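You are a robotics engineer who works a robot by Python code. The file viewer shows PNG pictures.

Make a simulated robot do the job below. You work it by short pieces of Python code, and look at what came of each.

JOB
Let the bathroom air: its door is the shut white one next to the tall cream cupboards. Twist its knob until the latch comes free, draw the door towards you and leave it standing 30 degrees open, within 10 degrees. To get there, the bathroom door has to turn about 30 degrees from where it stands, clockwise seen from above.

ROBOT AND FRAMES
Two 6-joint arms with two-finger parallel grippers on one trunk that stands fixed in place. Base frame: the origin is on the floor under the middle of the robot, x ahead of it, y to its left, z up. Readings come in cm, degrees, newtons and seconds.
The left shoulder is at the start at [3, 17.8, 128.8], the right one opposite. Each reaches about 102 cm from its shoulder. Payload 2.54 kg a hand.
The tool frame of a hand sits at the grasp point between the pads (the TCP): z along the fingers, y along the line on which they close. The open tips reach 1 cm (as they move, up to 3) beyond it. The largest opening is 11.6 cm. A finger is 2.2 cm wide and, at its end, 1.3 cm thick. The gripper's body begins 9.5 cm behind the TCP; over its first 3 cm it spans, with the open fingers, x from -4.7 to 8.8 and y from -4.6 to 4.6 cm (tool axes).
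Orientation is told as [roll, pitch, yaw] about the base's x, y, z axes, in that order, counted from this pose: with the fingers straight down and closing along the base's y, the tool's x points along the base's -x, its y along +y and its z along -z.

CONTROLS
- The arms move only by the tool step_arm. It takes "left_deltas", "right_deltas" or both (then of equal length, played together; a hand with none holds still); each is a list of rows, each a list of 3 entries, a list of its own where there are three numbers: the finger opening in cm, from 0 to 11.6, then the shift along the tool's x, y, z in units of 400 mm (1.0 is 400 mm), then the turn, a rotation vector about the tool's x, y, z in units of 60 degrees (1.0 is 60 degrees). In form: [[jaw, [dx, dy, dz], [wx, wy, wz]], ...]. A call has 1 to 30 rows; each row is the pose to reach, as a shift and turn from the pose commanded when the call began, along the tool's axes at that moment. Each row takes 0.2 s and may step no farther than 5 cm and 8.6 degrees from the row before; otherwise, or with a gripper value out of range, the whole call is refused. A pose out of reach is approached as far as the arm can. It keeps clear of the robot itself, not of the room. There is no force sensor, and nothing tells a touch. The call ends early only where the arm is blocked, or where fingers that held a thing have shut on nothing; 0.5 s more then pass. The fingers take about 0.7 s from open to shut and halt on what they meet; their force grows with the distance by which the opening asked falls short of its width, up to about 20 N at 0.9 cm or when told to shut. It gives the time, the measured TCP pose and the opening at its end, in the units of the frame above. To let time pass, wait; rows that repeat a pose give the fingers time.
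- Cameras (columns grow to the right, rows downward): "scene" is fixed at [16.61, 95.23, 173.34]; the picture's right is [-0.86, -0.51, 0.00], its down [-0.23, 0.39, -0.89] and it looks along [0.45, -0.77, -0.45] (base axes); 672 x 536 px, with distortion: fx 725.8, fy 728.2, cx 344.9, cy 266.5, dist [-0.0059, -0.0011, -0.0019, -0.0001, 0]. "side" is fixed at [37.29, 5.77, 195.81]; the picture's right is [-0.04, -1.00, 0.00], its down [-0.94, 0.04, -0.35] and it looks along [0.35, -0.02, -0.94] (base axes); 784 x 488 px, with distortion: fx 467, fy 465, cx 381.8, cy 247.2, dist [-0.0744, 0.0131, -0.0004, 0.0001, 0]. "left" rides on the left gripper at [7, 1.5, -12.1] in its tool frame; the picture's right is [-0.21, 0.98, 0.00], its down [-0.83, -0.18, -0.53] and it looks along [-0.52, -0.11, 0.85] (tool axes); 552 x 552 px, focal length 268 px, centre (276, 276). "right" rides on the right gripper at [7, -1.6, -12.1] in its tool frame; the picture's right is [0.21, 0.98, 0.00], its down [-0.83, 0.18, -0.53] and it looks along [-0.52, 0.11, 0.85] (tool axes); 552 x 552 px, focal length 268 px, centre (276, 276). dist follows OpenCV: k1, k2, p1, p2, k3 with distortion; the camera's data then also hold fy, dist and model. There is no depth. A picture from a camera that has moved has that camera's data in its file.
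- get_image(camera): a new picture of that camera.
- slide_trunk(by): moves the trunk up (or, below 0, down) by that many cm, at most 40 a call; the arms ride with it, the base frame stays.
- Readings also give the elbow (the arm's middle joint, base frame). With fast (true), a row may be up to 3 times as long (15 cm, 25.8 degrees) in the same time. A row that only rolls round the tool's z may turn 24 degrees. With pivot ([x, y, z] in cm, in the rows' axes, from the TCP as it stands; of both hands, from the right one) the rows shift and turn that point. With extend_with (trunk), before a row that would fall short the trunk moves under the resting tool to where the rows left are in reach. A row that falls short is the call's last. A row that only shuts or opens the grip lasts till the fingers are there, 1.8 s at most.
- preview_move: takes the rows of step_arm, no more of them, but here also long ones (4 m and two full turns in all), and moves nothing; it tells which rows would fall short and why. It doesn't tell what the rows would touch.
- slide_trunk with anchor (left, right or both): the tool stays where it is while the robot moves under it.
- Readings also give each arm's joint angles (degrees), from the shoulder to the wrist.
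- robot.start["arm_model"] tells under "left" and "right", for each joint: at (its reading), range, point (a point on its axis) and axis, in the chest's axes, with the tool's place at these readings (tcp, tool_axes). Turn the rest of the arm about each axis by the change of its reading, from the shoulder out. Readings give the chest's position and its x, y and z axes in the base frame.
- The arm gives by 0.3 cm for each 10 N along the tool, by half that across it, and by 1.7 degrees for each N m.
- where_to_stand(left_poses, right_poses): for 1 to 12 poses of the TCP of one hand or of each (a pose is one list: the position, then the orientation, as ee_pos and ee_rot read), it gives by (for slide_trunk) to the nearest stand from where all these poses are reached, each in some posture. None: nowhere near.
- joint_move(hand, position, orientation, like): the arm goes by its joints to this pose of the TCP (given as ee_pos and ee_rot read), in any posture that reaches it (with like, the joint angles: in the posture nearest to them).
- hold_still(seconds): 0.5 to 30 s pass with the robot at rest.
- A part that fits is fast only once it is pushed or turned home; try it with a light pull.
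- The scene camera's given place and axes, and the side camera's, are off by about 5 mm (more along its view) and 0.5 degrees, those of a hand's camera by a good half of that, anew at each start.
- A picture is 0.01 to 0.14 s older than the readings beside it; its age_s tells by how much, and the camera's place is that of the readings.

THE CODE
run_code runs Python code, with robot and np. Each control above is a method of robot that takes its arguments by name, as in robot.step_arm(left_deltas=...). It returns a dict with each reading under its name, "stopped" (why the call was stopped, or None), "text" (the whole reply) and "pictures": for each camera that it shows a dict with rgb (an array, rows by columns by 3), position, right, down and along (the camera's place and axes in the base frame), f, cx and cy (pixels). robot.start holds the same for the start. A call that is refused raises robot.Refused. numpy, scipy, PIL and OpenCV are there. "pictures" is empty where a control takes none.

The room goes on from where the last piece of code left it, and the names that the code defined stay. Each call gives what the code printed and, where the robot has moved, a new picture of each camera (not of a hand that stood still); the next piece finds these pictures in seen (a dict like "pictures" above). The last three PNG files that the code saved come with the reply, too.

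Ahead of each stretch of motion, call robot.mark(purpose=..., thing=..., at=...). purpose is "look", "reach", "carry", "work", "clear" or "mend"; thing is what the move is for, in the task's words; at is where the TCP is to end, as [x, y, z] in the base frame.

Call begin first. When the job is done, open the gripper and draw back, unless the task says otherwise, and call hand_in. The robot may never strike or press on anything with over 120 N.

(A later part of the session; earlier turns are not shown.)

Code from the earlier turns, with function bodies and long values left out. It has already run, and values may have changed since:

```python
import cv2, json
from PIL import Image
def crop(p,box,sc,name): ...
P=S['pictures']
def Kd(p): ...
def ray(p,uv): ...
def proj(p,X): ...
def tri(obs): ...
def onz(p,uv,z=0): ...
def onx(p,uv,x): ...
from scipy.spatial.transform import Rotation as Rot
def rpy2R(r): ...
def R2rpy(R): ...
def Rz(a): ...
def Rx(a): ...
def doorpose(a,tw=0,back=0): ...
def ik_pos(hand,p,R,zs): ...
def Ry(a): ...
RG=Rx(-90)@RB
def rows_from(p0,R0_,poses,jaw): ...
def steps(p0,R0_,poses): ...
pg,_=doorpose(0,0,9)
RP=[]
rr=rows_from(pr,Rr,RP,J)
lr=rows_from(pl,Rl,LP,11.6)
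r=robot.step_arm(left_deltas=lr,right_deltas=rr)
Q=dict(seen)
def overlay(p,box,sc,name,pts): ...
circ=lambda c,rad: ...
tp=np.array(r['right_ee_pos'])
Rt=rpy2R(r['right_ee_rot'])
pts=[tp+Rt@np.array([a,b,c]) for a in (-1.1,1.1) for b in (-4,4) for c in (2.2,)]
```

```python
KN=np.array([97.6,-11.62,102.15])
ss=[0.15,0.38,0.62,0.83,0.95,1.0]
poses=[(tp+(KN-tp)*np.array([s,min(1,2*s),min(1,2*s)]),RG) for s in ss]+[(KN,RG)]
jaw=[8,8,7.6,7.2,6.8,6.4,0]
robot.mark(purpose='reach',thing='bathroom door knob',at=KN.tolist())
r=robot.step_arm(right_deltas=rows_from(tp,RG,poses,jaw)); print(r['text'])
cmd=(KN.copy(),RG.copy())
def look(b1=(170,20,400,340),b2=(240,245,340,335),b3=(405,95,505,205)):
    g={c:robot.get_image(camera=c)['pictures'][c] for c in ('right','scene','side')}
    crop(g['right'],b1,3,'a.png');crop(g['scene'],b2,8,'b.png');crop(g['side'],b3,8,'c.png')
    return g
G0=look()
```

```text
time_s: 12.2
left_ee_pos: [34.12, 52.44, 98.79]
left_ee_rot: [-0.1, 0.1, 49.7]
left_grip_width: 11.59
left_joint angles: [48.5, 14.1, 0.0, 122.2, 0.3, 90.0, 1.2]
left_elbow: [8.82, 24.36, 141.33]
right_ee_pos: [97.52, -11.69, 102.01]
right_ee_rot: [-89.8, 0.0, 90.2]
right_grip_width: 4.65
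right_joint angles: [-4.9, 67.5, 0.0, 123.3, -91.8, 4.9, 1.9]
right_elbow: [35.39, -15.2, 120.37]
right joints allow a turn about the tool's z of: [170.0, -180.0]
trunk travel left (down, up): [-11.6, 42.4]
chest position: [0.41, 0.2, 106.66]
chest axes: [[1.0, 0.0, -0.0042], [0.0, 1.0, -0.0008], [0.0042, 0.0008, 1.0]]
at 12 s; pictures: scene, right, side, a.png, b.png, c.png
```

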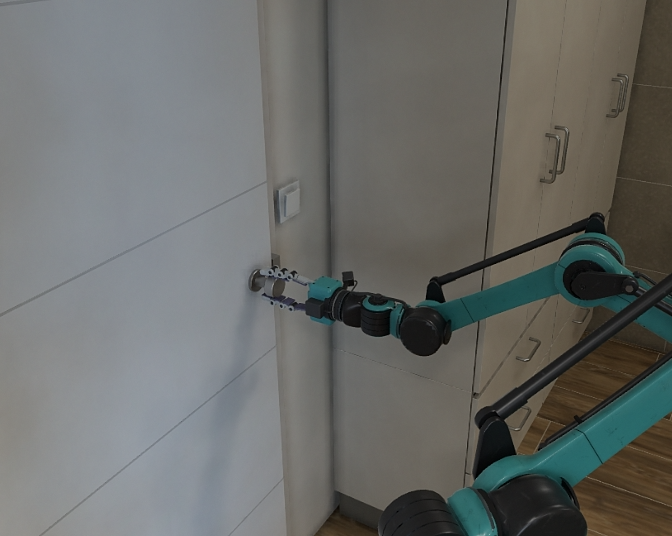

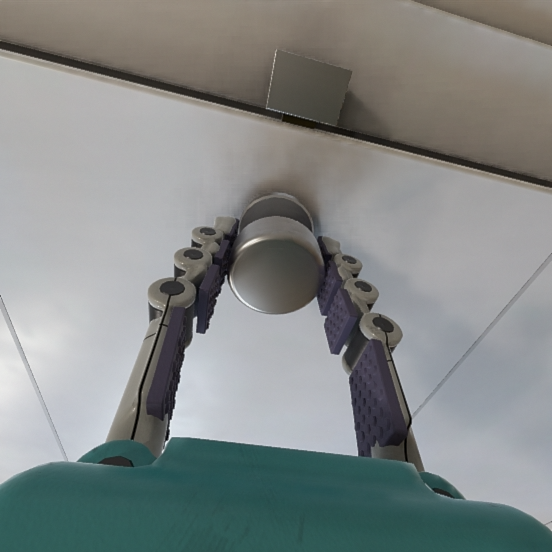

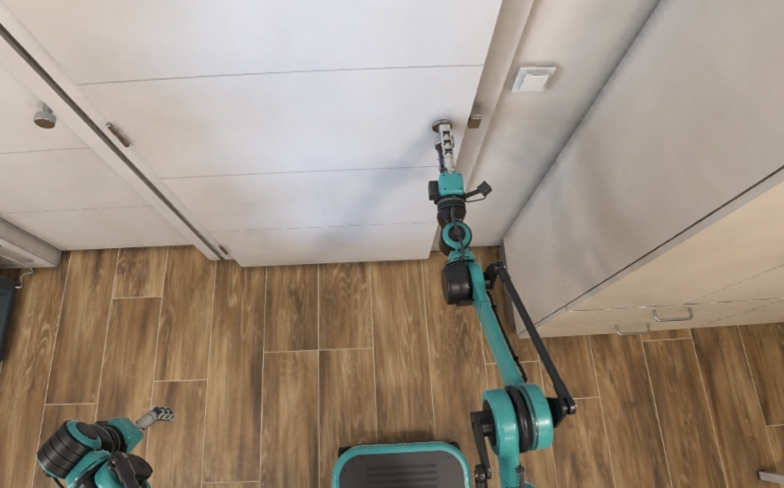

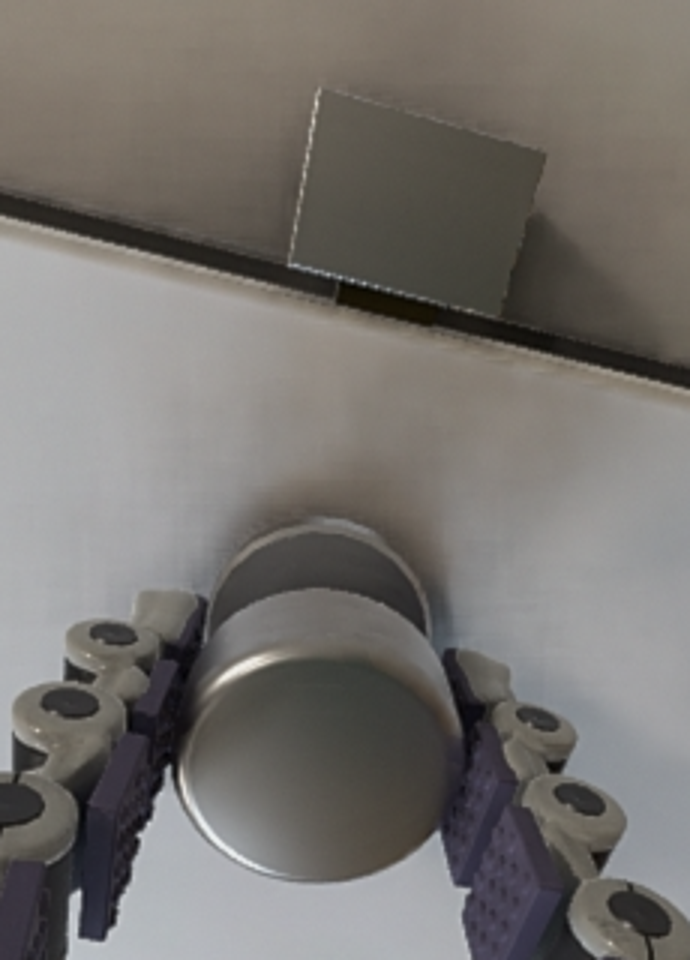

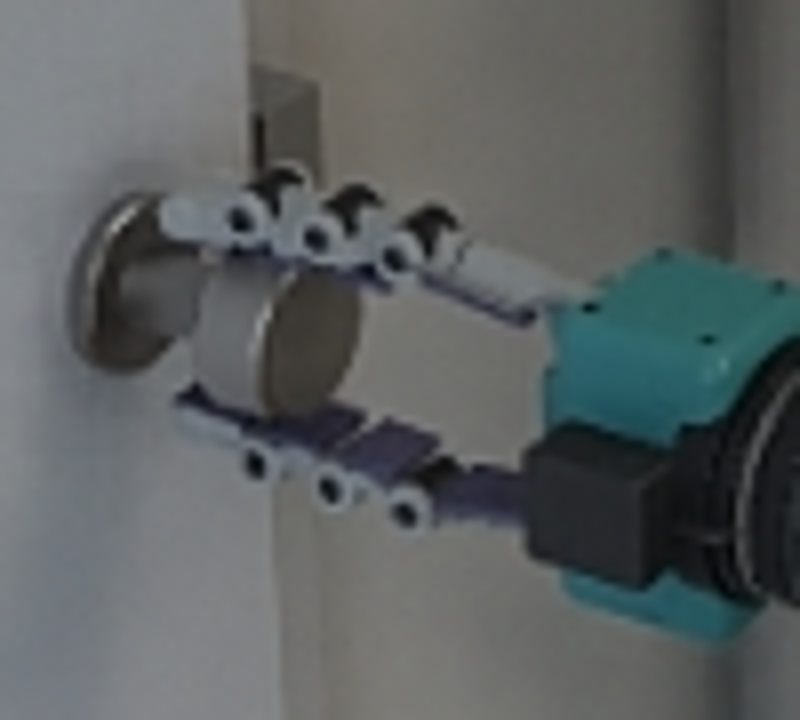

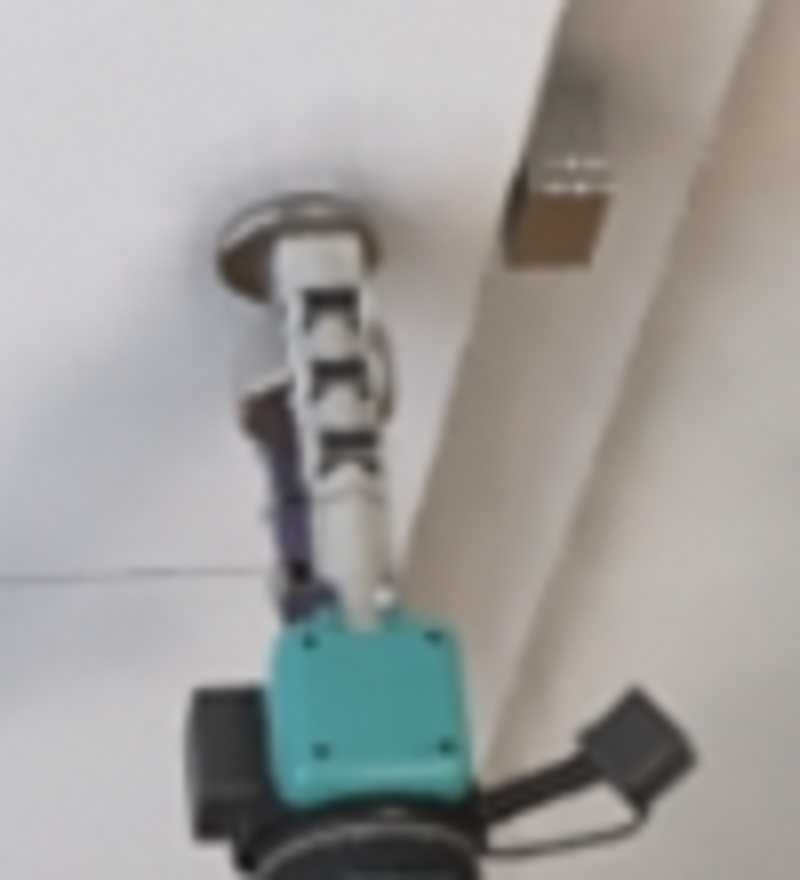

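```python
def go(poses,jaw):
    global cmd
    r=robot.step_arm(right_deltas=rows_from(cmd[0],cmd[1],poses,jaw))
    cmd=poses[-1]
    print(r['stopped'],r['time_s'],r['right_ee_pos'],r['right_ee_rot'],r['right_grip_width'],r['right_joint angles'])
    print('cmd',cmd[0],R2rpy(cmd[1]),'err',np.array(r['right_ee_pos'])-cmd[0],Rot.from_matrix(cmd[1].T@rpy2R(r['right_ee_rot'])).as_rotvec(degrees=True))
    return r
def rect(p,name,x=102.5,y0=-8,y1=-24,z0=110,z1=94,sc=50,gain=2.0):
    ys=np.linspace(y0,y1,int(abs(y1-y0)*sc)); zs=np.linspace(z0,z1,int(abs(z1-z0)*sc))
    Y,Z=np.meshgrid(ys,zs); u=proj(p,np.c_[np.full(Y.size,x),Y.ravel(),Z.ravel()]).reshape(*Y.shape,2).astype(np.float32)
    im=cv2.remap(p['rgb'],u[...,0]-.5,u[...,1]-.5,cv2.INTER_CUBIC)
    Image.fromarray((255*(im/255.)**(1/gain)).astype(np.uint8)).save(name)
robot.mark(purpose='work',thing='bathroom door knob',at=KN.tolist())
r=go([doorpose(0,-t) for t in (5,13,22,31,40,48,53,55)],0)
G1=look()
rect(G0['right'],'a.png');rect(G1['right'],'c.png')
```

```text
None 14.3 [97.79, -11.73, 102.2] [-90.1, 54.3, 90.0] 4.65 [-4.9, 67.6, 0.0, 122.9, -92.4, 5.0, -51.9]
cmd [ 97.6  -11.62 102.15] [-90.  55.  90.] err [ 0.19 -0.11  0.05] [0.1 0.  0.7]
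at 14 s; pictures: scene, right, side, b.png, a.png, c.png
```

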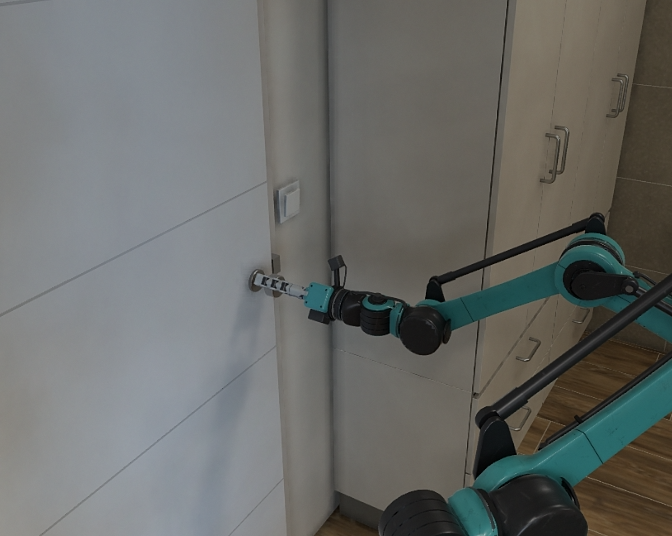

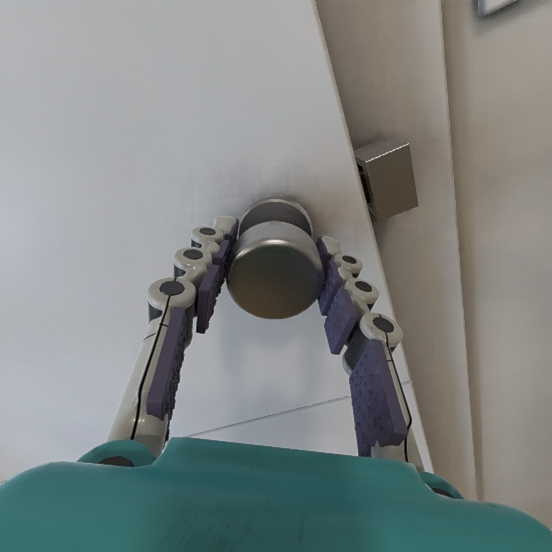

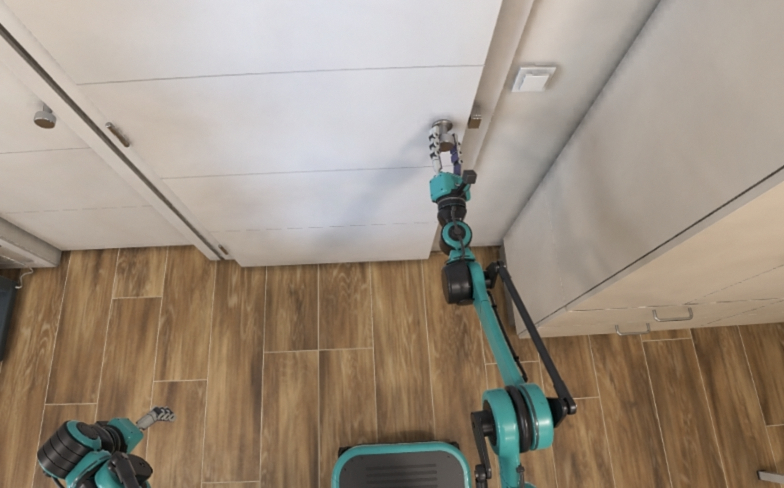

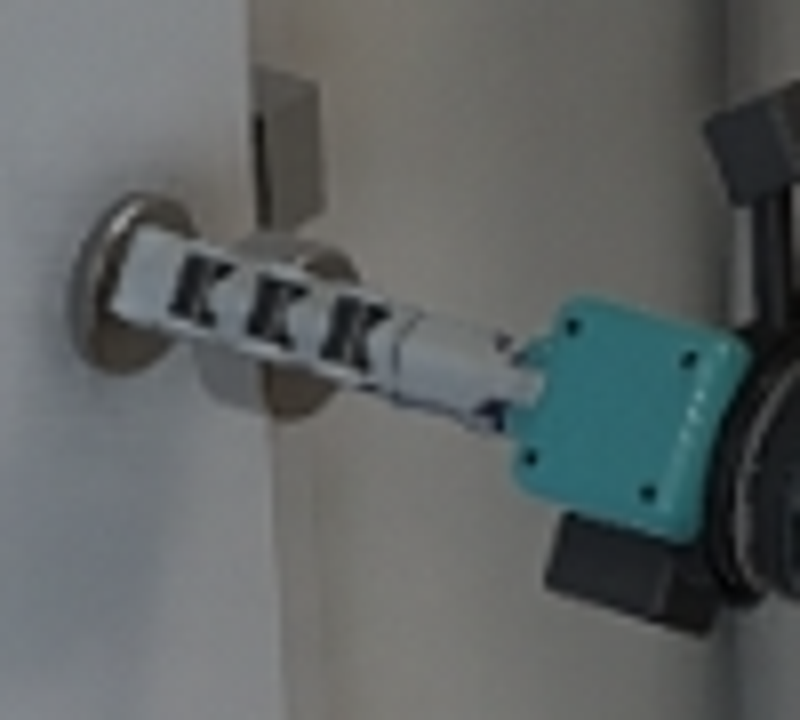

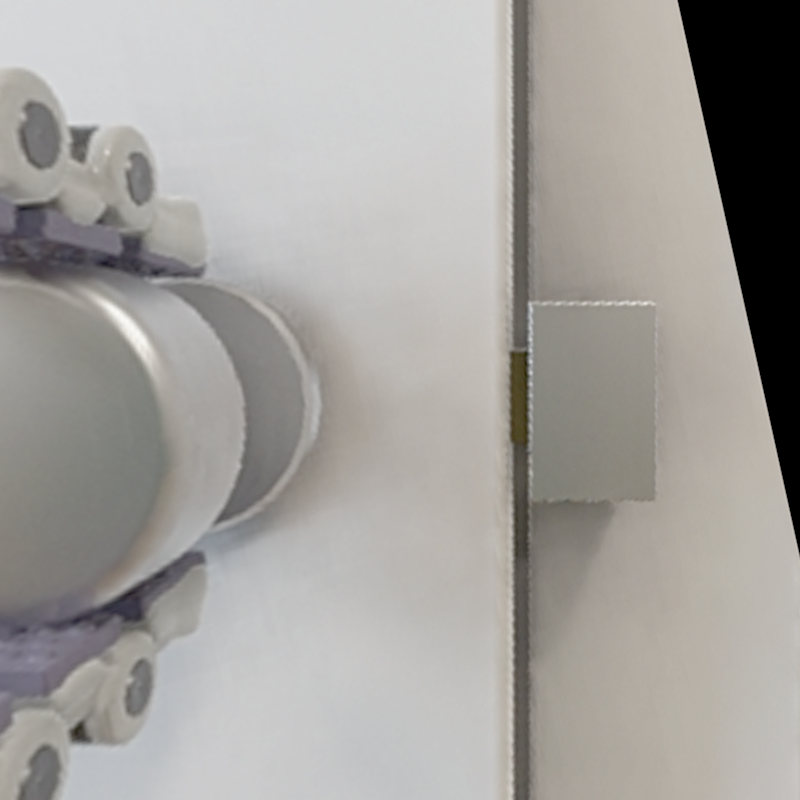

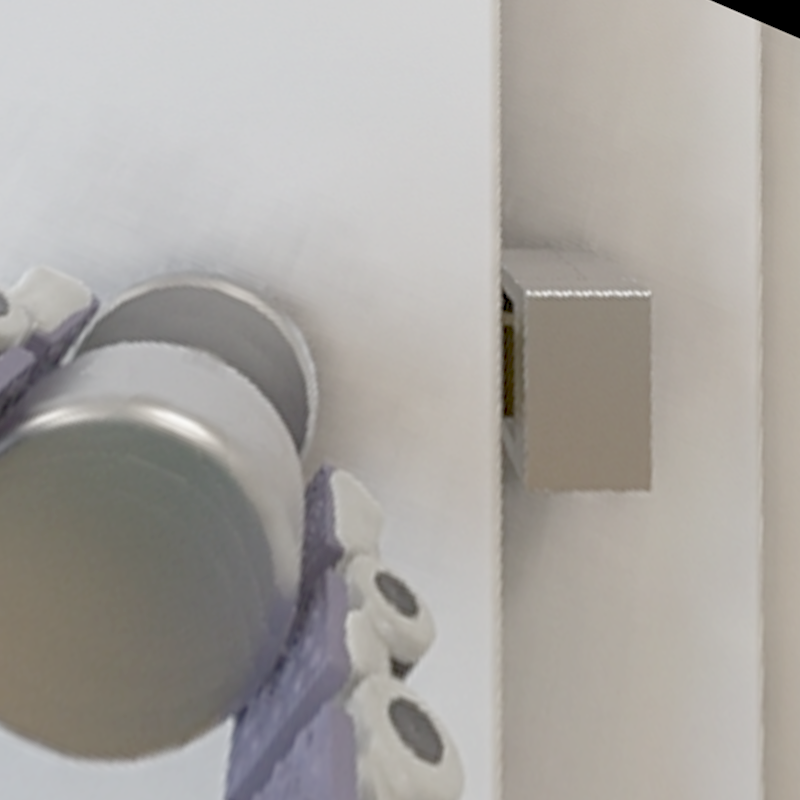

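```python
KN=KN+np.array([0,-0.04,-0.12])
r=go([doorpose(0,-t) for t in (60,68,75,78)],0)
G2=look()
rect(G1['right'],'a.png',y0=-15,y1=-22,z0=106,z1=99,sc=110);rect(G2['right'],'c.png',y0=-15,y1=-22,z0=106,z1=99,sc=110)
```

```text
None 15.8 [97.77, -11.64, 102.08] [-90.7, 77.6, 89.3] 4.65 [-4.9, 67.8, 0.0, 123.1, -93.7, 5.0, -73.8]
cmd [ 97.6  -11.66 102.03] [-90.  78.  90.] err [0.17 0.02 0.05] [0.02 0.15 0.4 ]
at 16 s; pictures: scene, right, side, b.png, a.png, c.png
```

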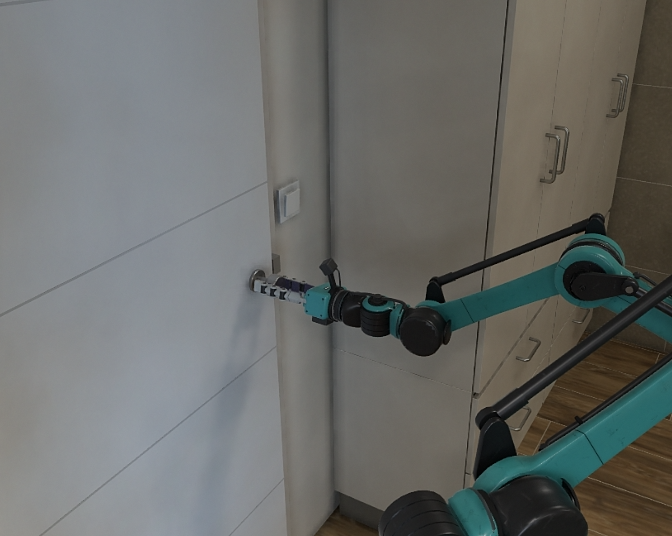

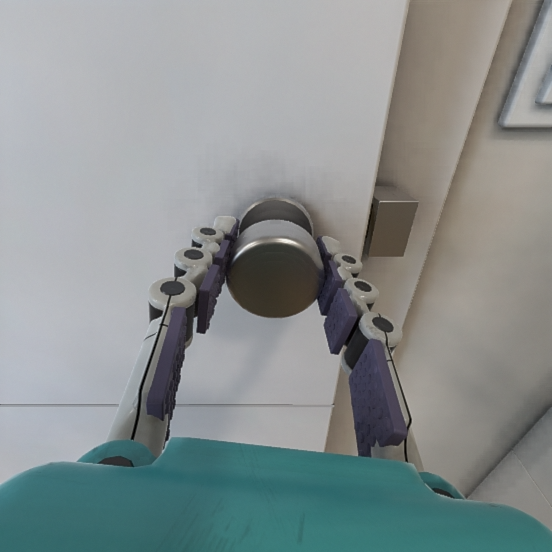

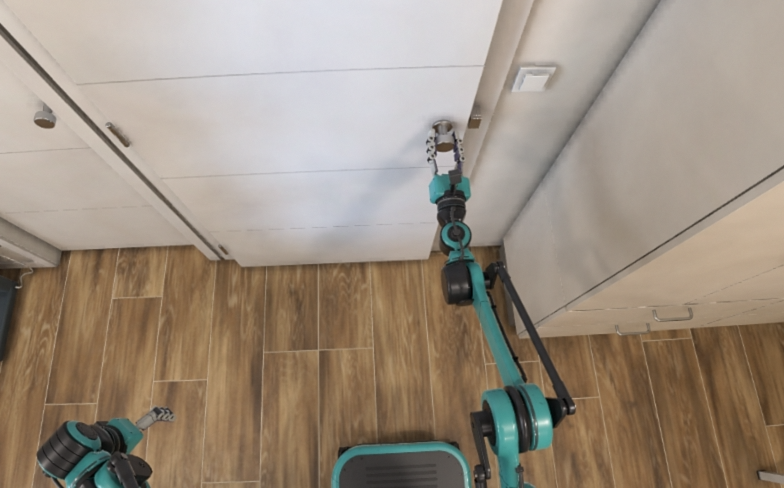

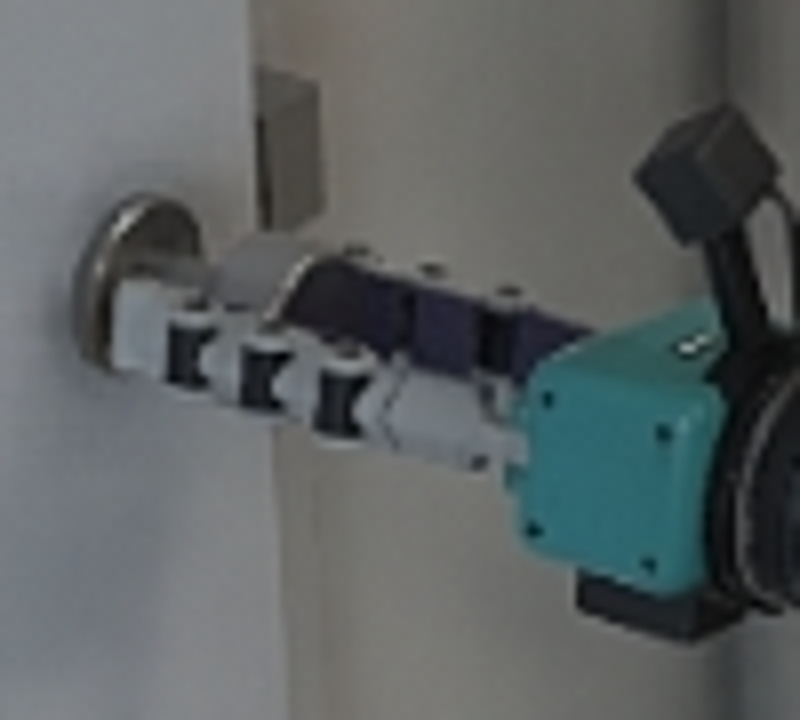

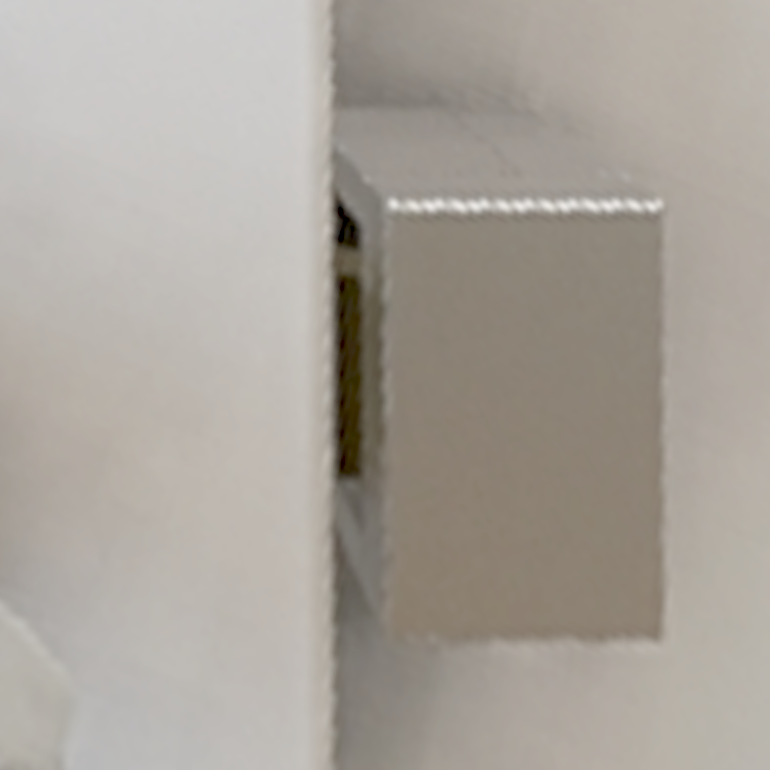

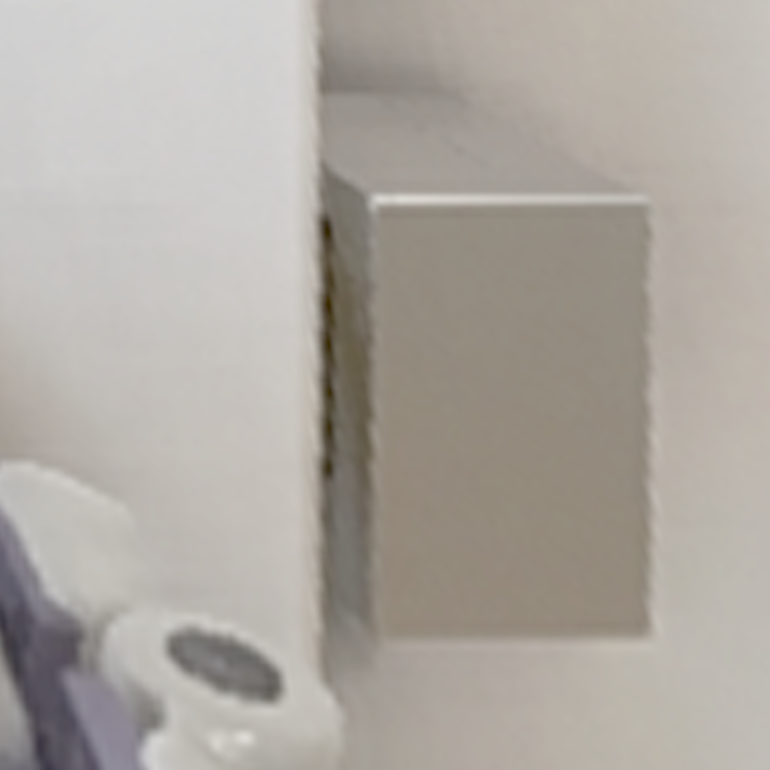

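```python
robot.mark(purpose='work',thing='bathroom door',at=doorpose(0.6)[0].tolist())
r=go([doorpose(0,-83),doorpose(0,-85),doorpose(0.25,-85),doorpose(0.6,-85)],0)
G3=look()
rect(G3['right'],'a.png',y0=-15,y1=-22,z0=106,z1=99,sc=110)
```

```text
None 17.0 [97.51, -11.58, 102.05] [-92.0, 84.7, 87.5] 4.65 [-5.1, 67.2, 0.0, 123.6, -94.9, 5.7, -79.7]
cmd [ 96.8  -11.61 102.03] [-90.   85.   89.4] err [0.71 0.03 0.02] [0.11 0.18 0.3 ]
at 17 s; pictures: scene, right, side, b.png, c.png, a.png
```

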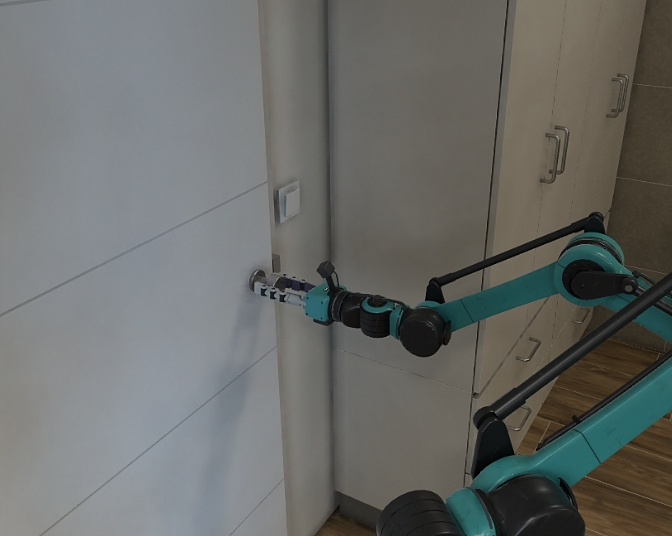

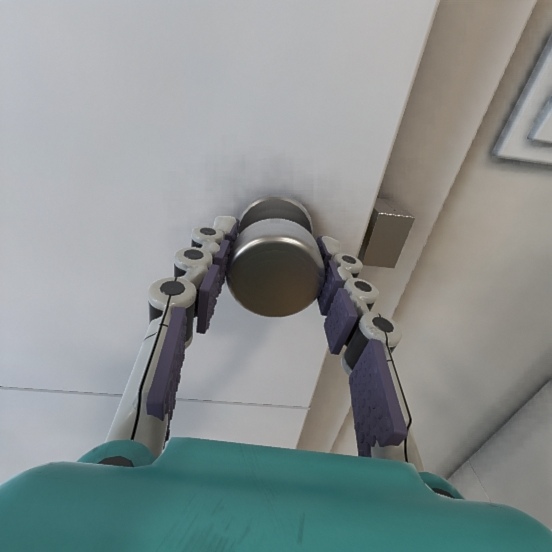

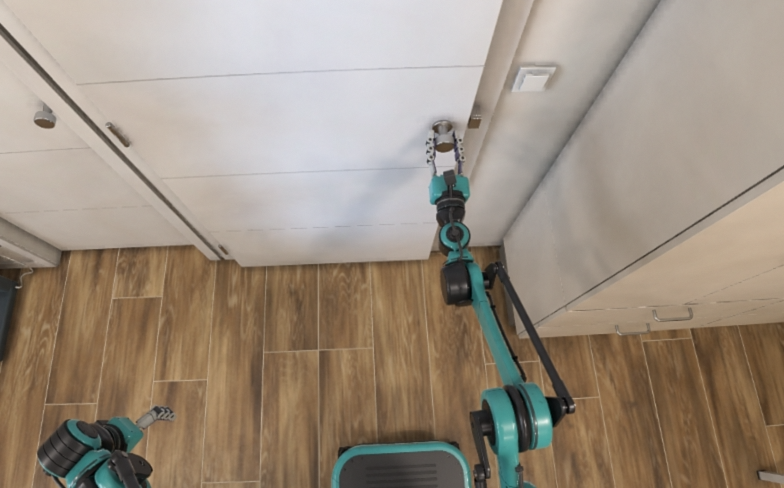

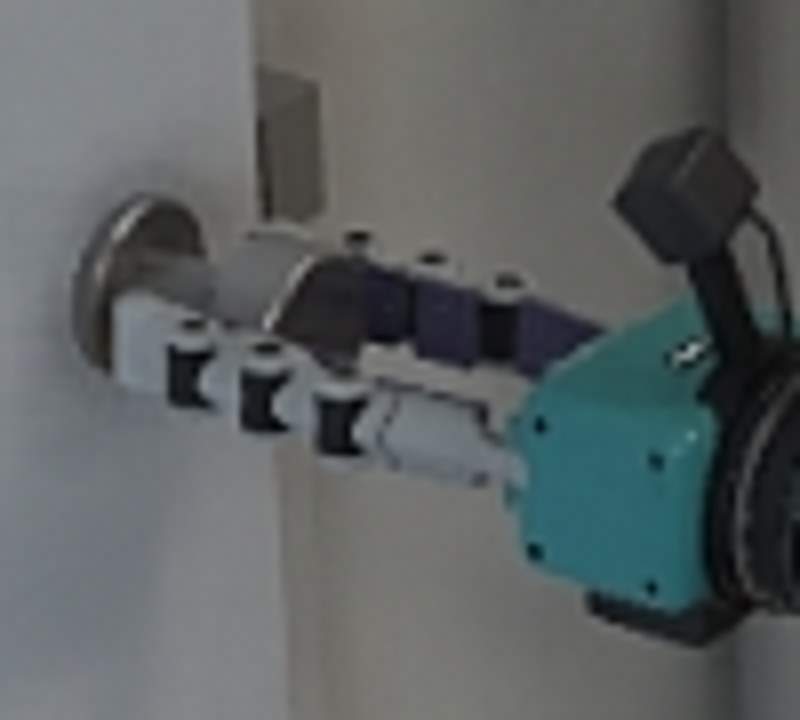

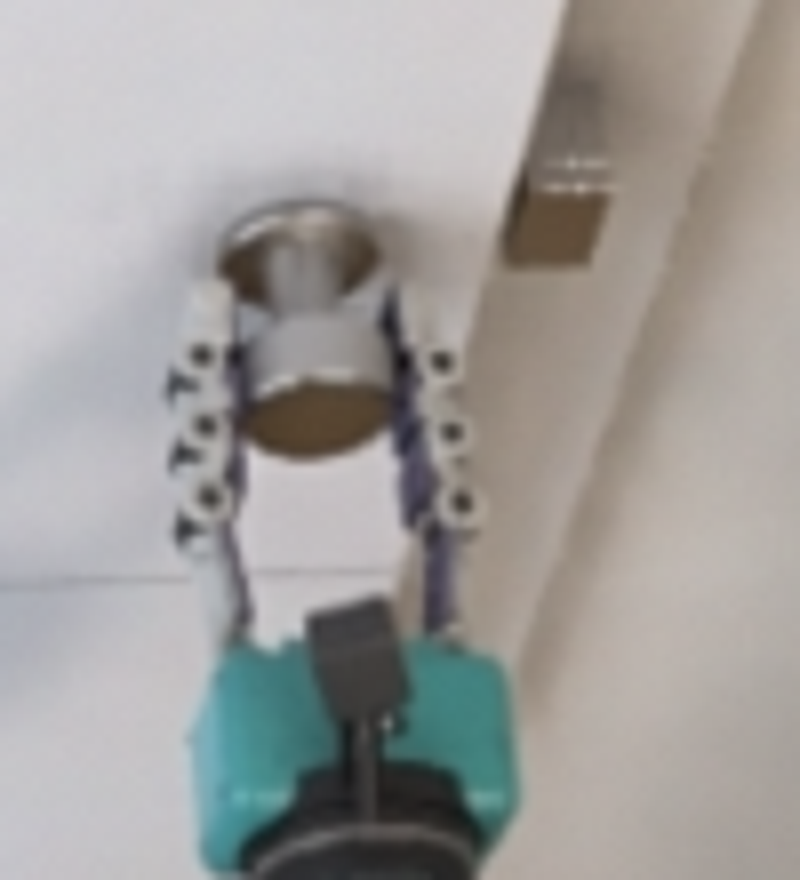

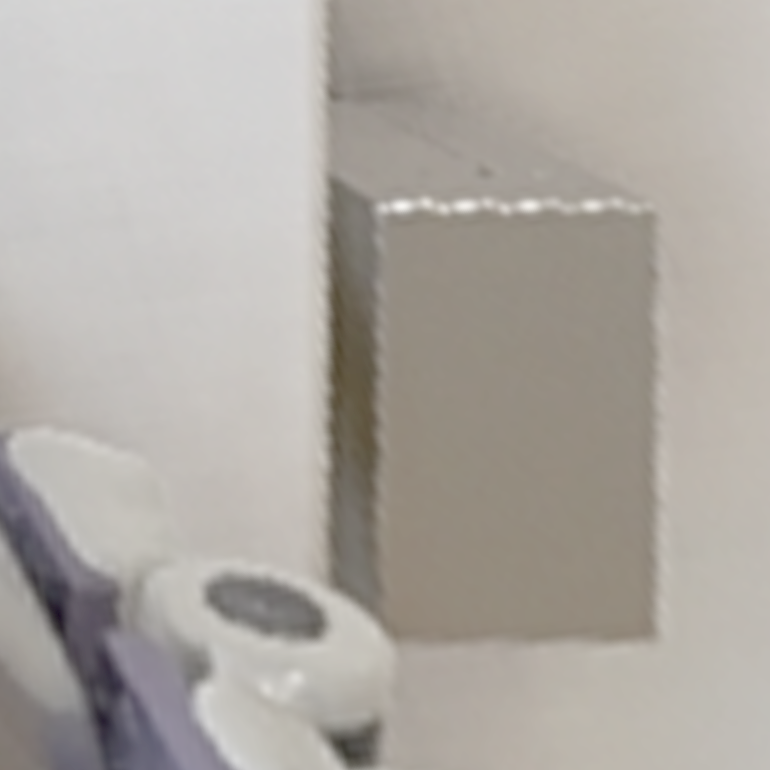

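```python
def enh(p,box=(220,190,335,325),sc=4):
    a=p['rgb'][box[1]:box[3],box[0]:box[2]].astype(np.float32).mean(2)
    d=cv2.GaussianBlur(a,(0,0),0.7)-cv2.GaussianBlur(a,(0,0),3)
    return cv2.resize(np.clip(128+d*28,0,255).astype(np.uint8),None,fx=sc,fy=sc,interpolation=cv2.INTER_CUBIC)
Image.fromarray(np.vstack([np.hstack([enh(G0['right']),enh(G1['right'])]),np.hstack([enh(G2['right']),enh(G3['right'])])])).save('a.png')
def cr(p,box,sc): return cv2.resize(p['rgb'][box[1]:box[3],box[0]:box[2]],None,fx=sc,fy=sc,interpolation=cv2.INTER_CUBIC)
b=(220,190,335,325)
Image.fromarray(np.vstack([np.hstack([cr(G0['right'],b,4),cr(G1['right'],b,4)]),np.hstack([cr(G2['right'],b,4),cr(G3['right'],b,4)])])).save('b.png')
def edge(p):
    a=p['rgb'].astype(float); d=(a[...,2]-a[...,0])
    out=[]
    for v in range(360,520):
        c=int(275+(v-346)*8/133); s=a[v,c-8:c+12,2]
        lo,hi=s[-6:-3].mean(),s[:3].mean(); out.append(((s[:-4]-lo)/(hi-lo)).sum())
    return np.median(out)
print([round(edge(g['scene']),2) for g in (P,Q,G0,G1,G2,G3)])
print(r['text'])
```

```text
[np.float64(8.92), np.float64(8.84), np.float64(8.87), np.float64(8.99), np.float64(9.36), np.float64(9.45)]
time_s: 17.0
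left_ee_pos: [34.49, 52.51, 98.84]
left_ee_rot: [0.0, 0.2, 49.7]
left_grip_width: 11.59
left_joint angles: [48.5, 14.0, 0.0, 122.3, 0.3, 89.9, 1.2]
left_elbow: [8.79, 24.25, 140.96]
right_ee_pos: [97.51, -11.58, 102.05]
right_ee_rot: [-92.0, 84.7, 87.5]
right_grip_width: 4.65
right_joint angles: [-5.1, 67.2, 0.0, 123.6, -94.9, 5.7, -79.7]
right_elbow: [35.26, -14.8, 120.78]
right joints allow a turn about the tool's z of: [260.0, -90.0]
trunk travel left (down, up): [-11.6, 42.4]
chest position: [0.68, 0.05, 106.74]
chest axes: [[1.0, 0.0001, -0.0055], [-0.0001, 1.0, -0.0014], [0.0055, 0.0014, 1.0]]
at 17 s; pictures: a.png, b.png
```

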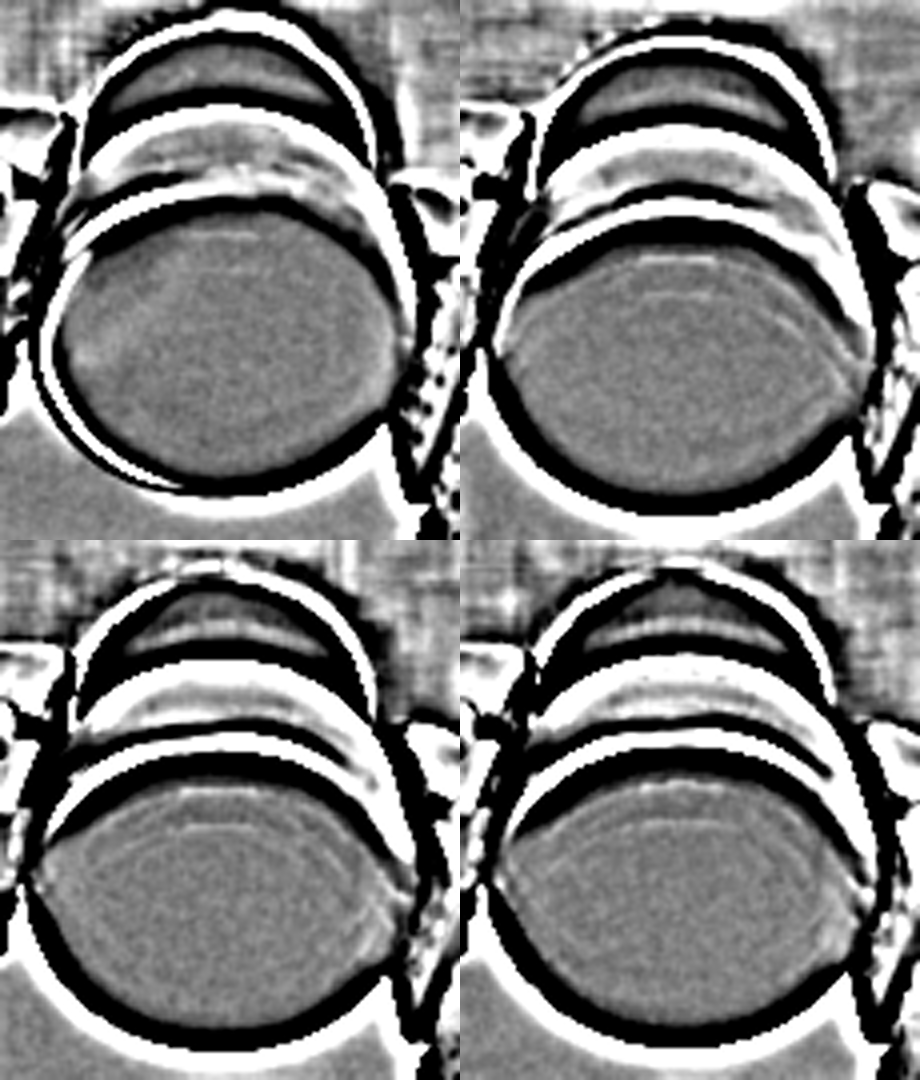

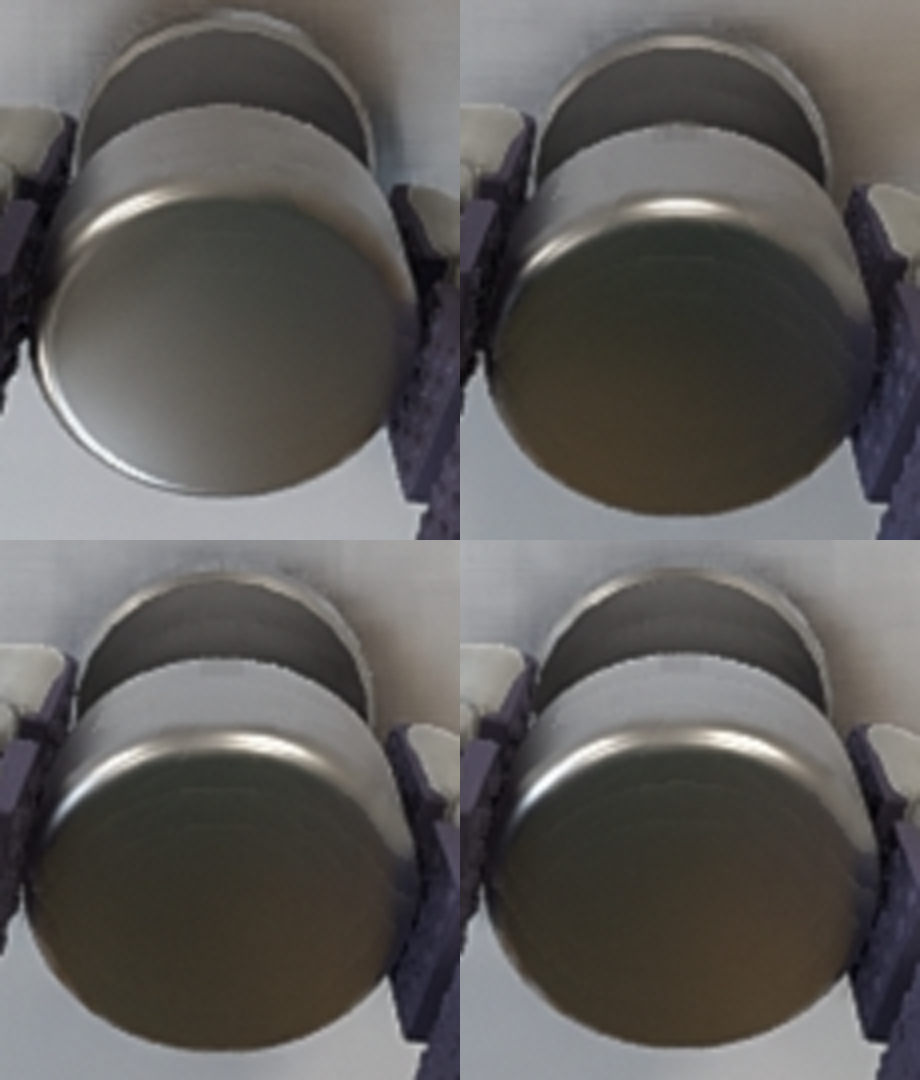

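```python
robot.mark(purpose='work',thing='bathroom door knob',at=doorpose(0.6)[0].tolist())
r=go([doorpose(0.3,-88),doorpose(0.25,-95),doorpose(0.25,-102),doorpose(0.3,-105),doorpose(0.65,-105)],0)
G4=look()
rect(G4['right'],'a.png',y0=-15,y1=-22,z0=106,z1=99,sc=110)
print(edge(G4['scene']),r['chest axes'])
Image.fromarray(np.hstack([enh(G3['right']),enh(G4['right'])])).save('c.png')
```

```text
None 18.5 [97.45, -11.55, 102.15] [89.6, 75.4, -90.8] 4.65 [-5.1, 66.9, 0.0, 123.8, -91.7, 5.6, -102.9]
cmd [ 96.73 -11.61 102.03] [ 90.    75.   -90.65] err [0.72 0.06 0.12] [ 0.25 -0.04  0.4 ]
9.5 [[1.0, 0.0001, -0.0046], [-0.0002, 1.0, -0.0015], [0.0046, 0.0015, 1.0]]
at 19 s; pictures: scene, right, side, b.png, a.png, c.png
```

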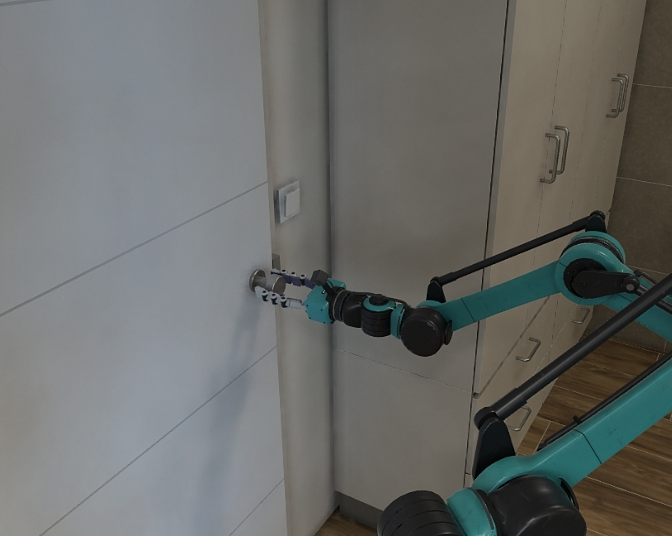

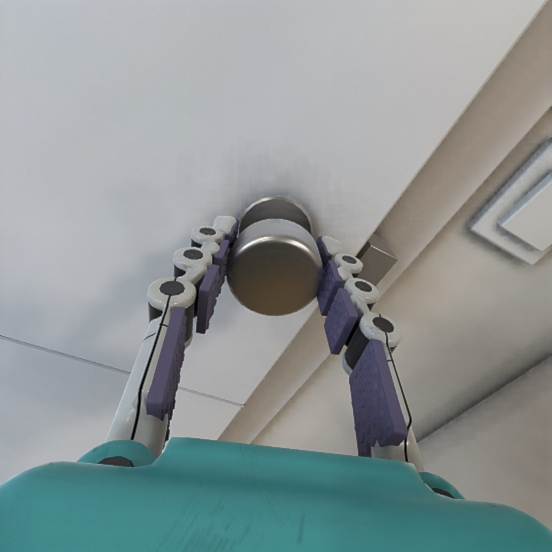

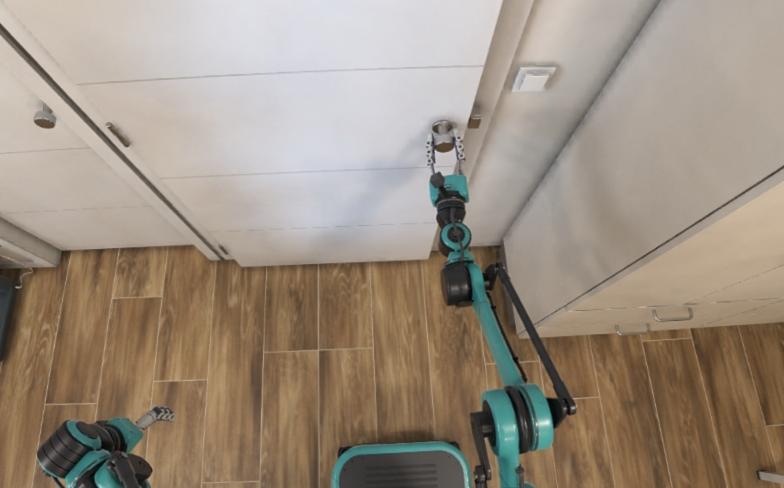

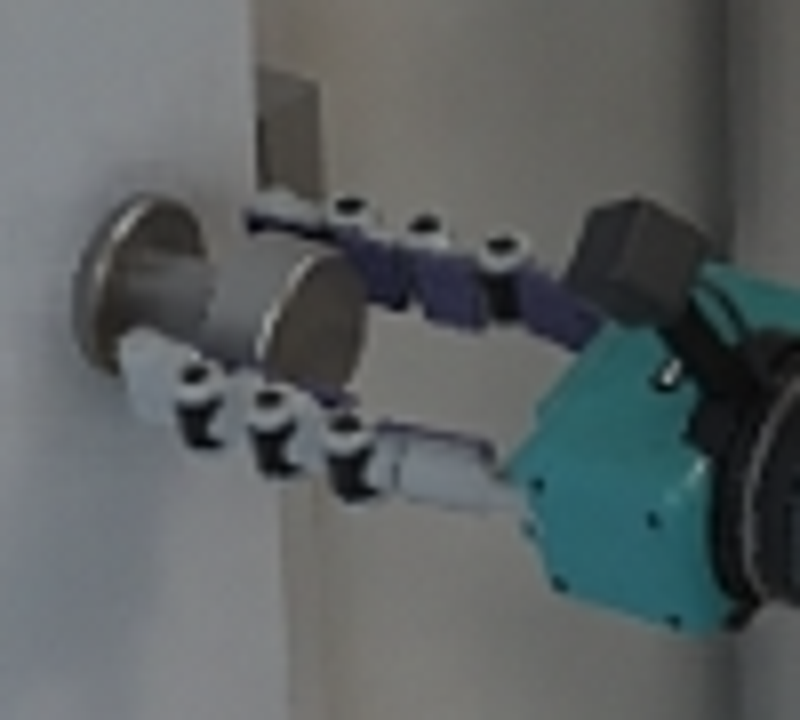

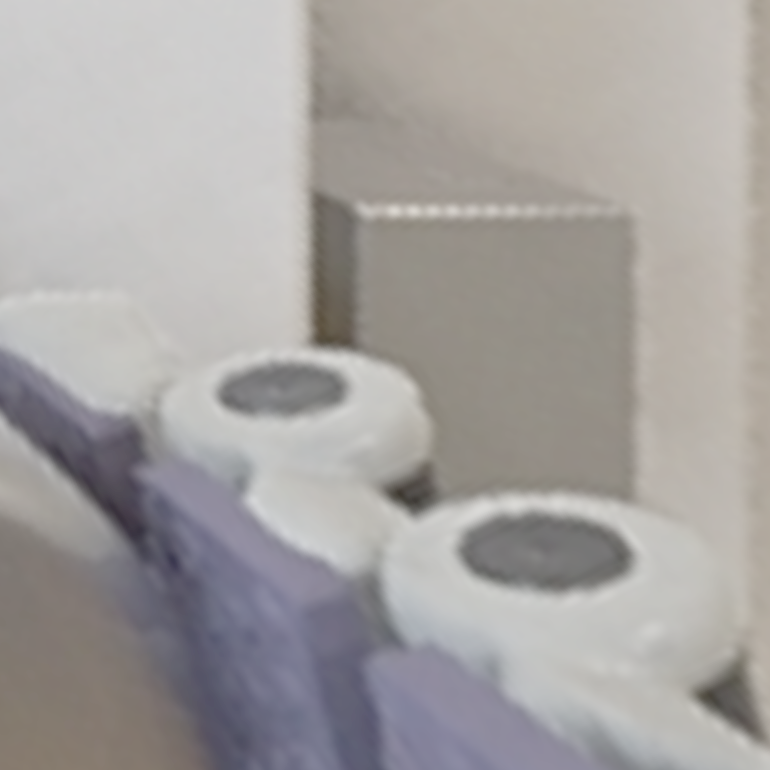

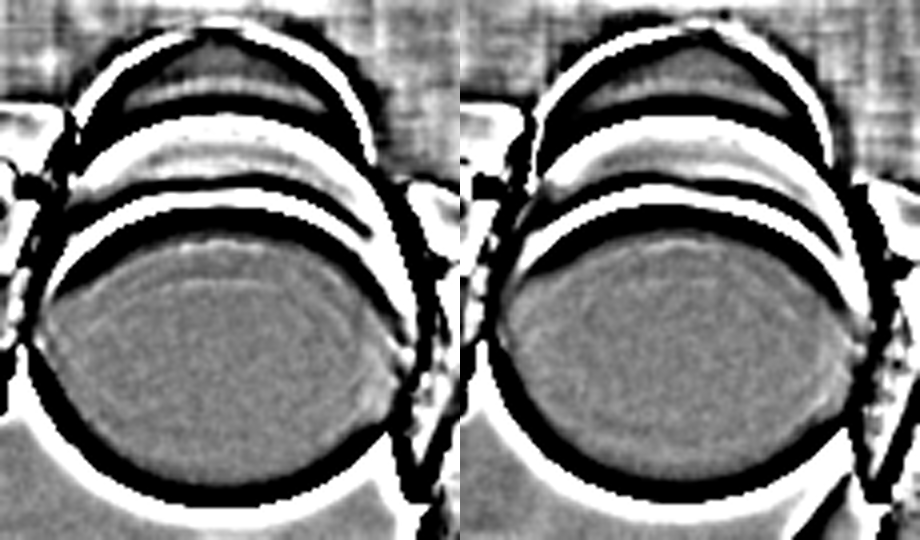

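```python
robot.mark(purpose='work',thing='bathroom door knob',at=KN.tolist())
r=go([doorpose(0.1,-105)]+[doorpose(0,-t) for t in (100,91,81,71,61,51,44,40)],0)
G5=look()
rect(G5['right'],'a.png',y0=-15,y1=-22,z0=106,z1=99,sc=110)
print(edge(G5['scene']),r['chest axes'])
```

```text
None 20.9 [97.7, -11.82, 102.0] [-89.8, 40.9, 90.1] 4.65 [-4.9, 67.7, 0.0, 123.1, -90.5, 4.9, -40.3]
cmd [ 97.6  -11.66 102.03] [-90.  40.  90.] err [ 0.1  -0.16 -0.03] [-0.14 -0.07 -0.9 ]
8.84878181570709 [[1.0, 0.0, -0.003], [0.0, 1.0, -0.0011], [0.003, 0.0011, 1.0]]
at 21 s; pictures: scene, right, side, b.png, c.png, a.png
```

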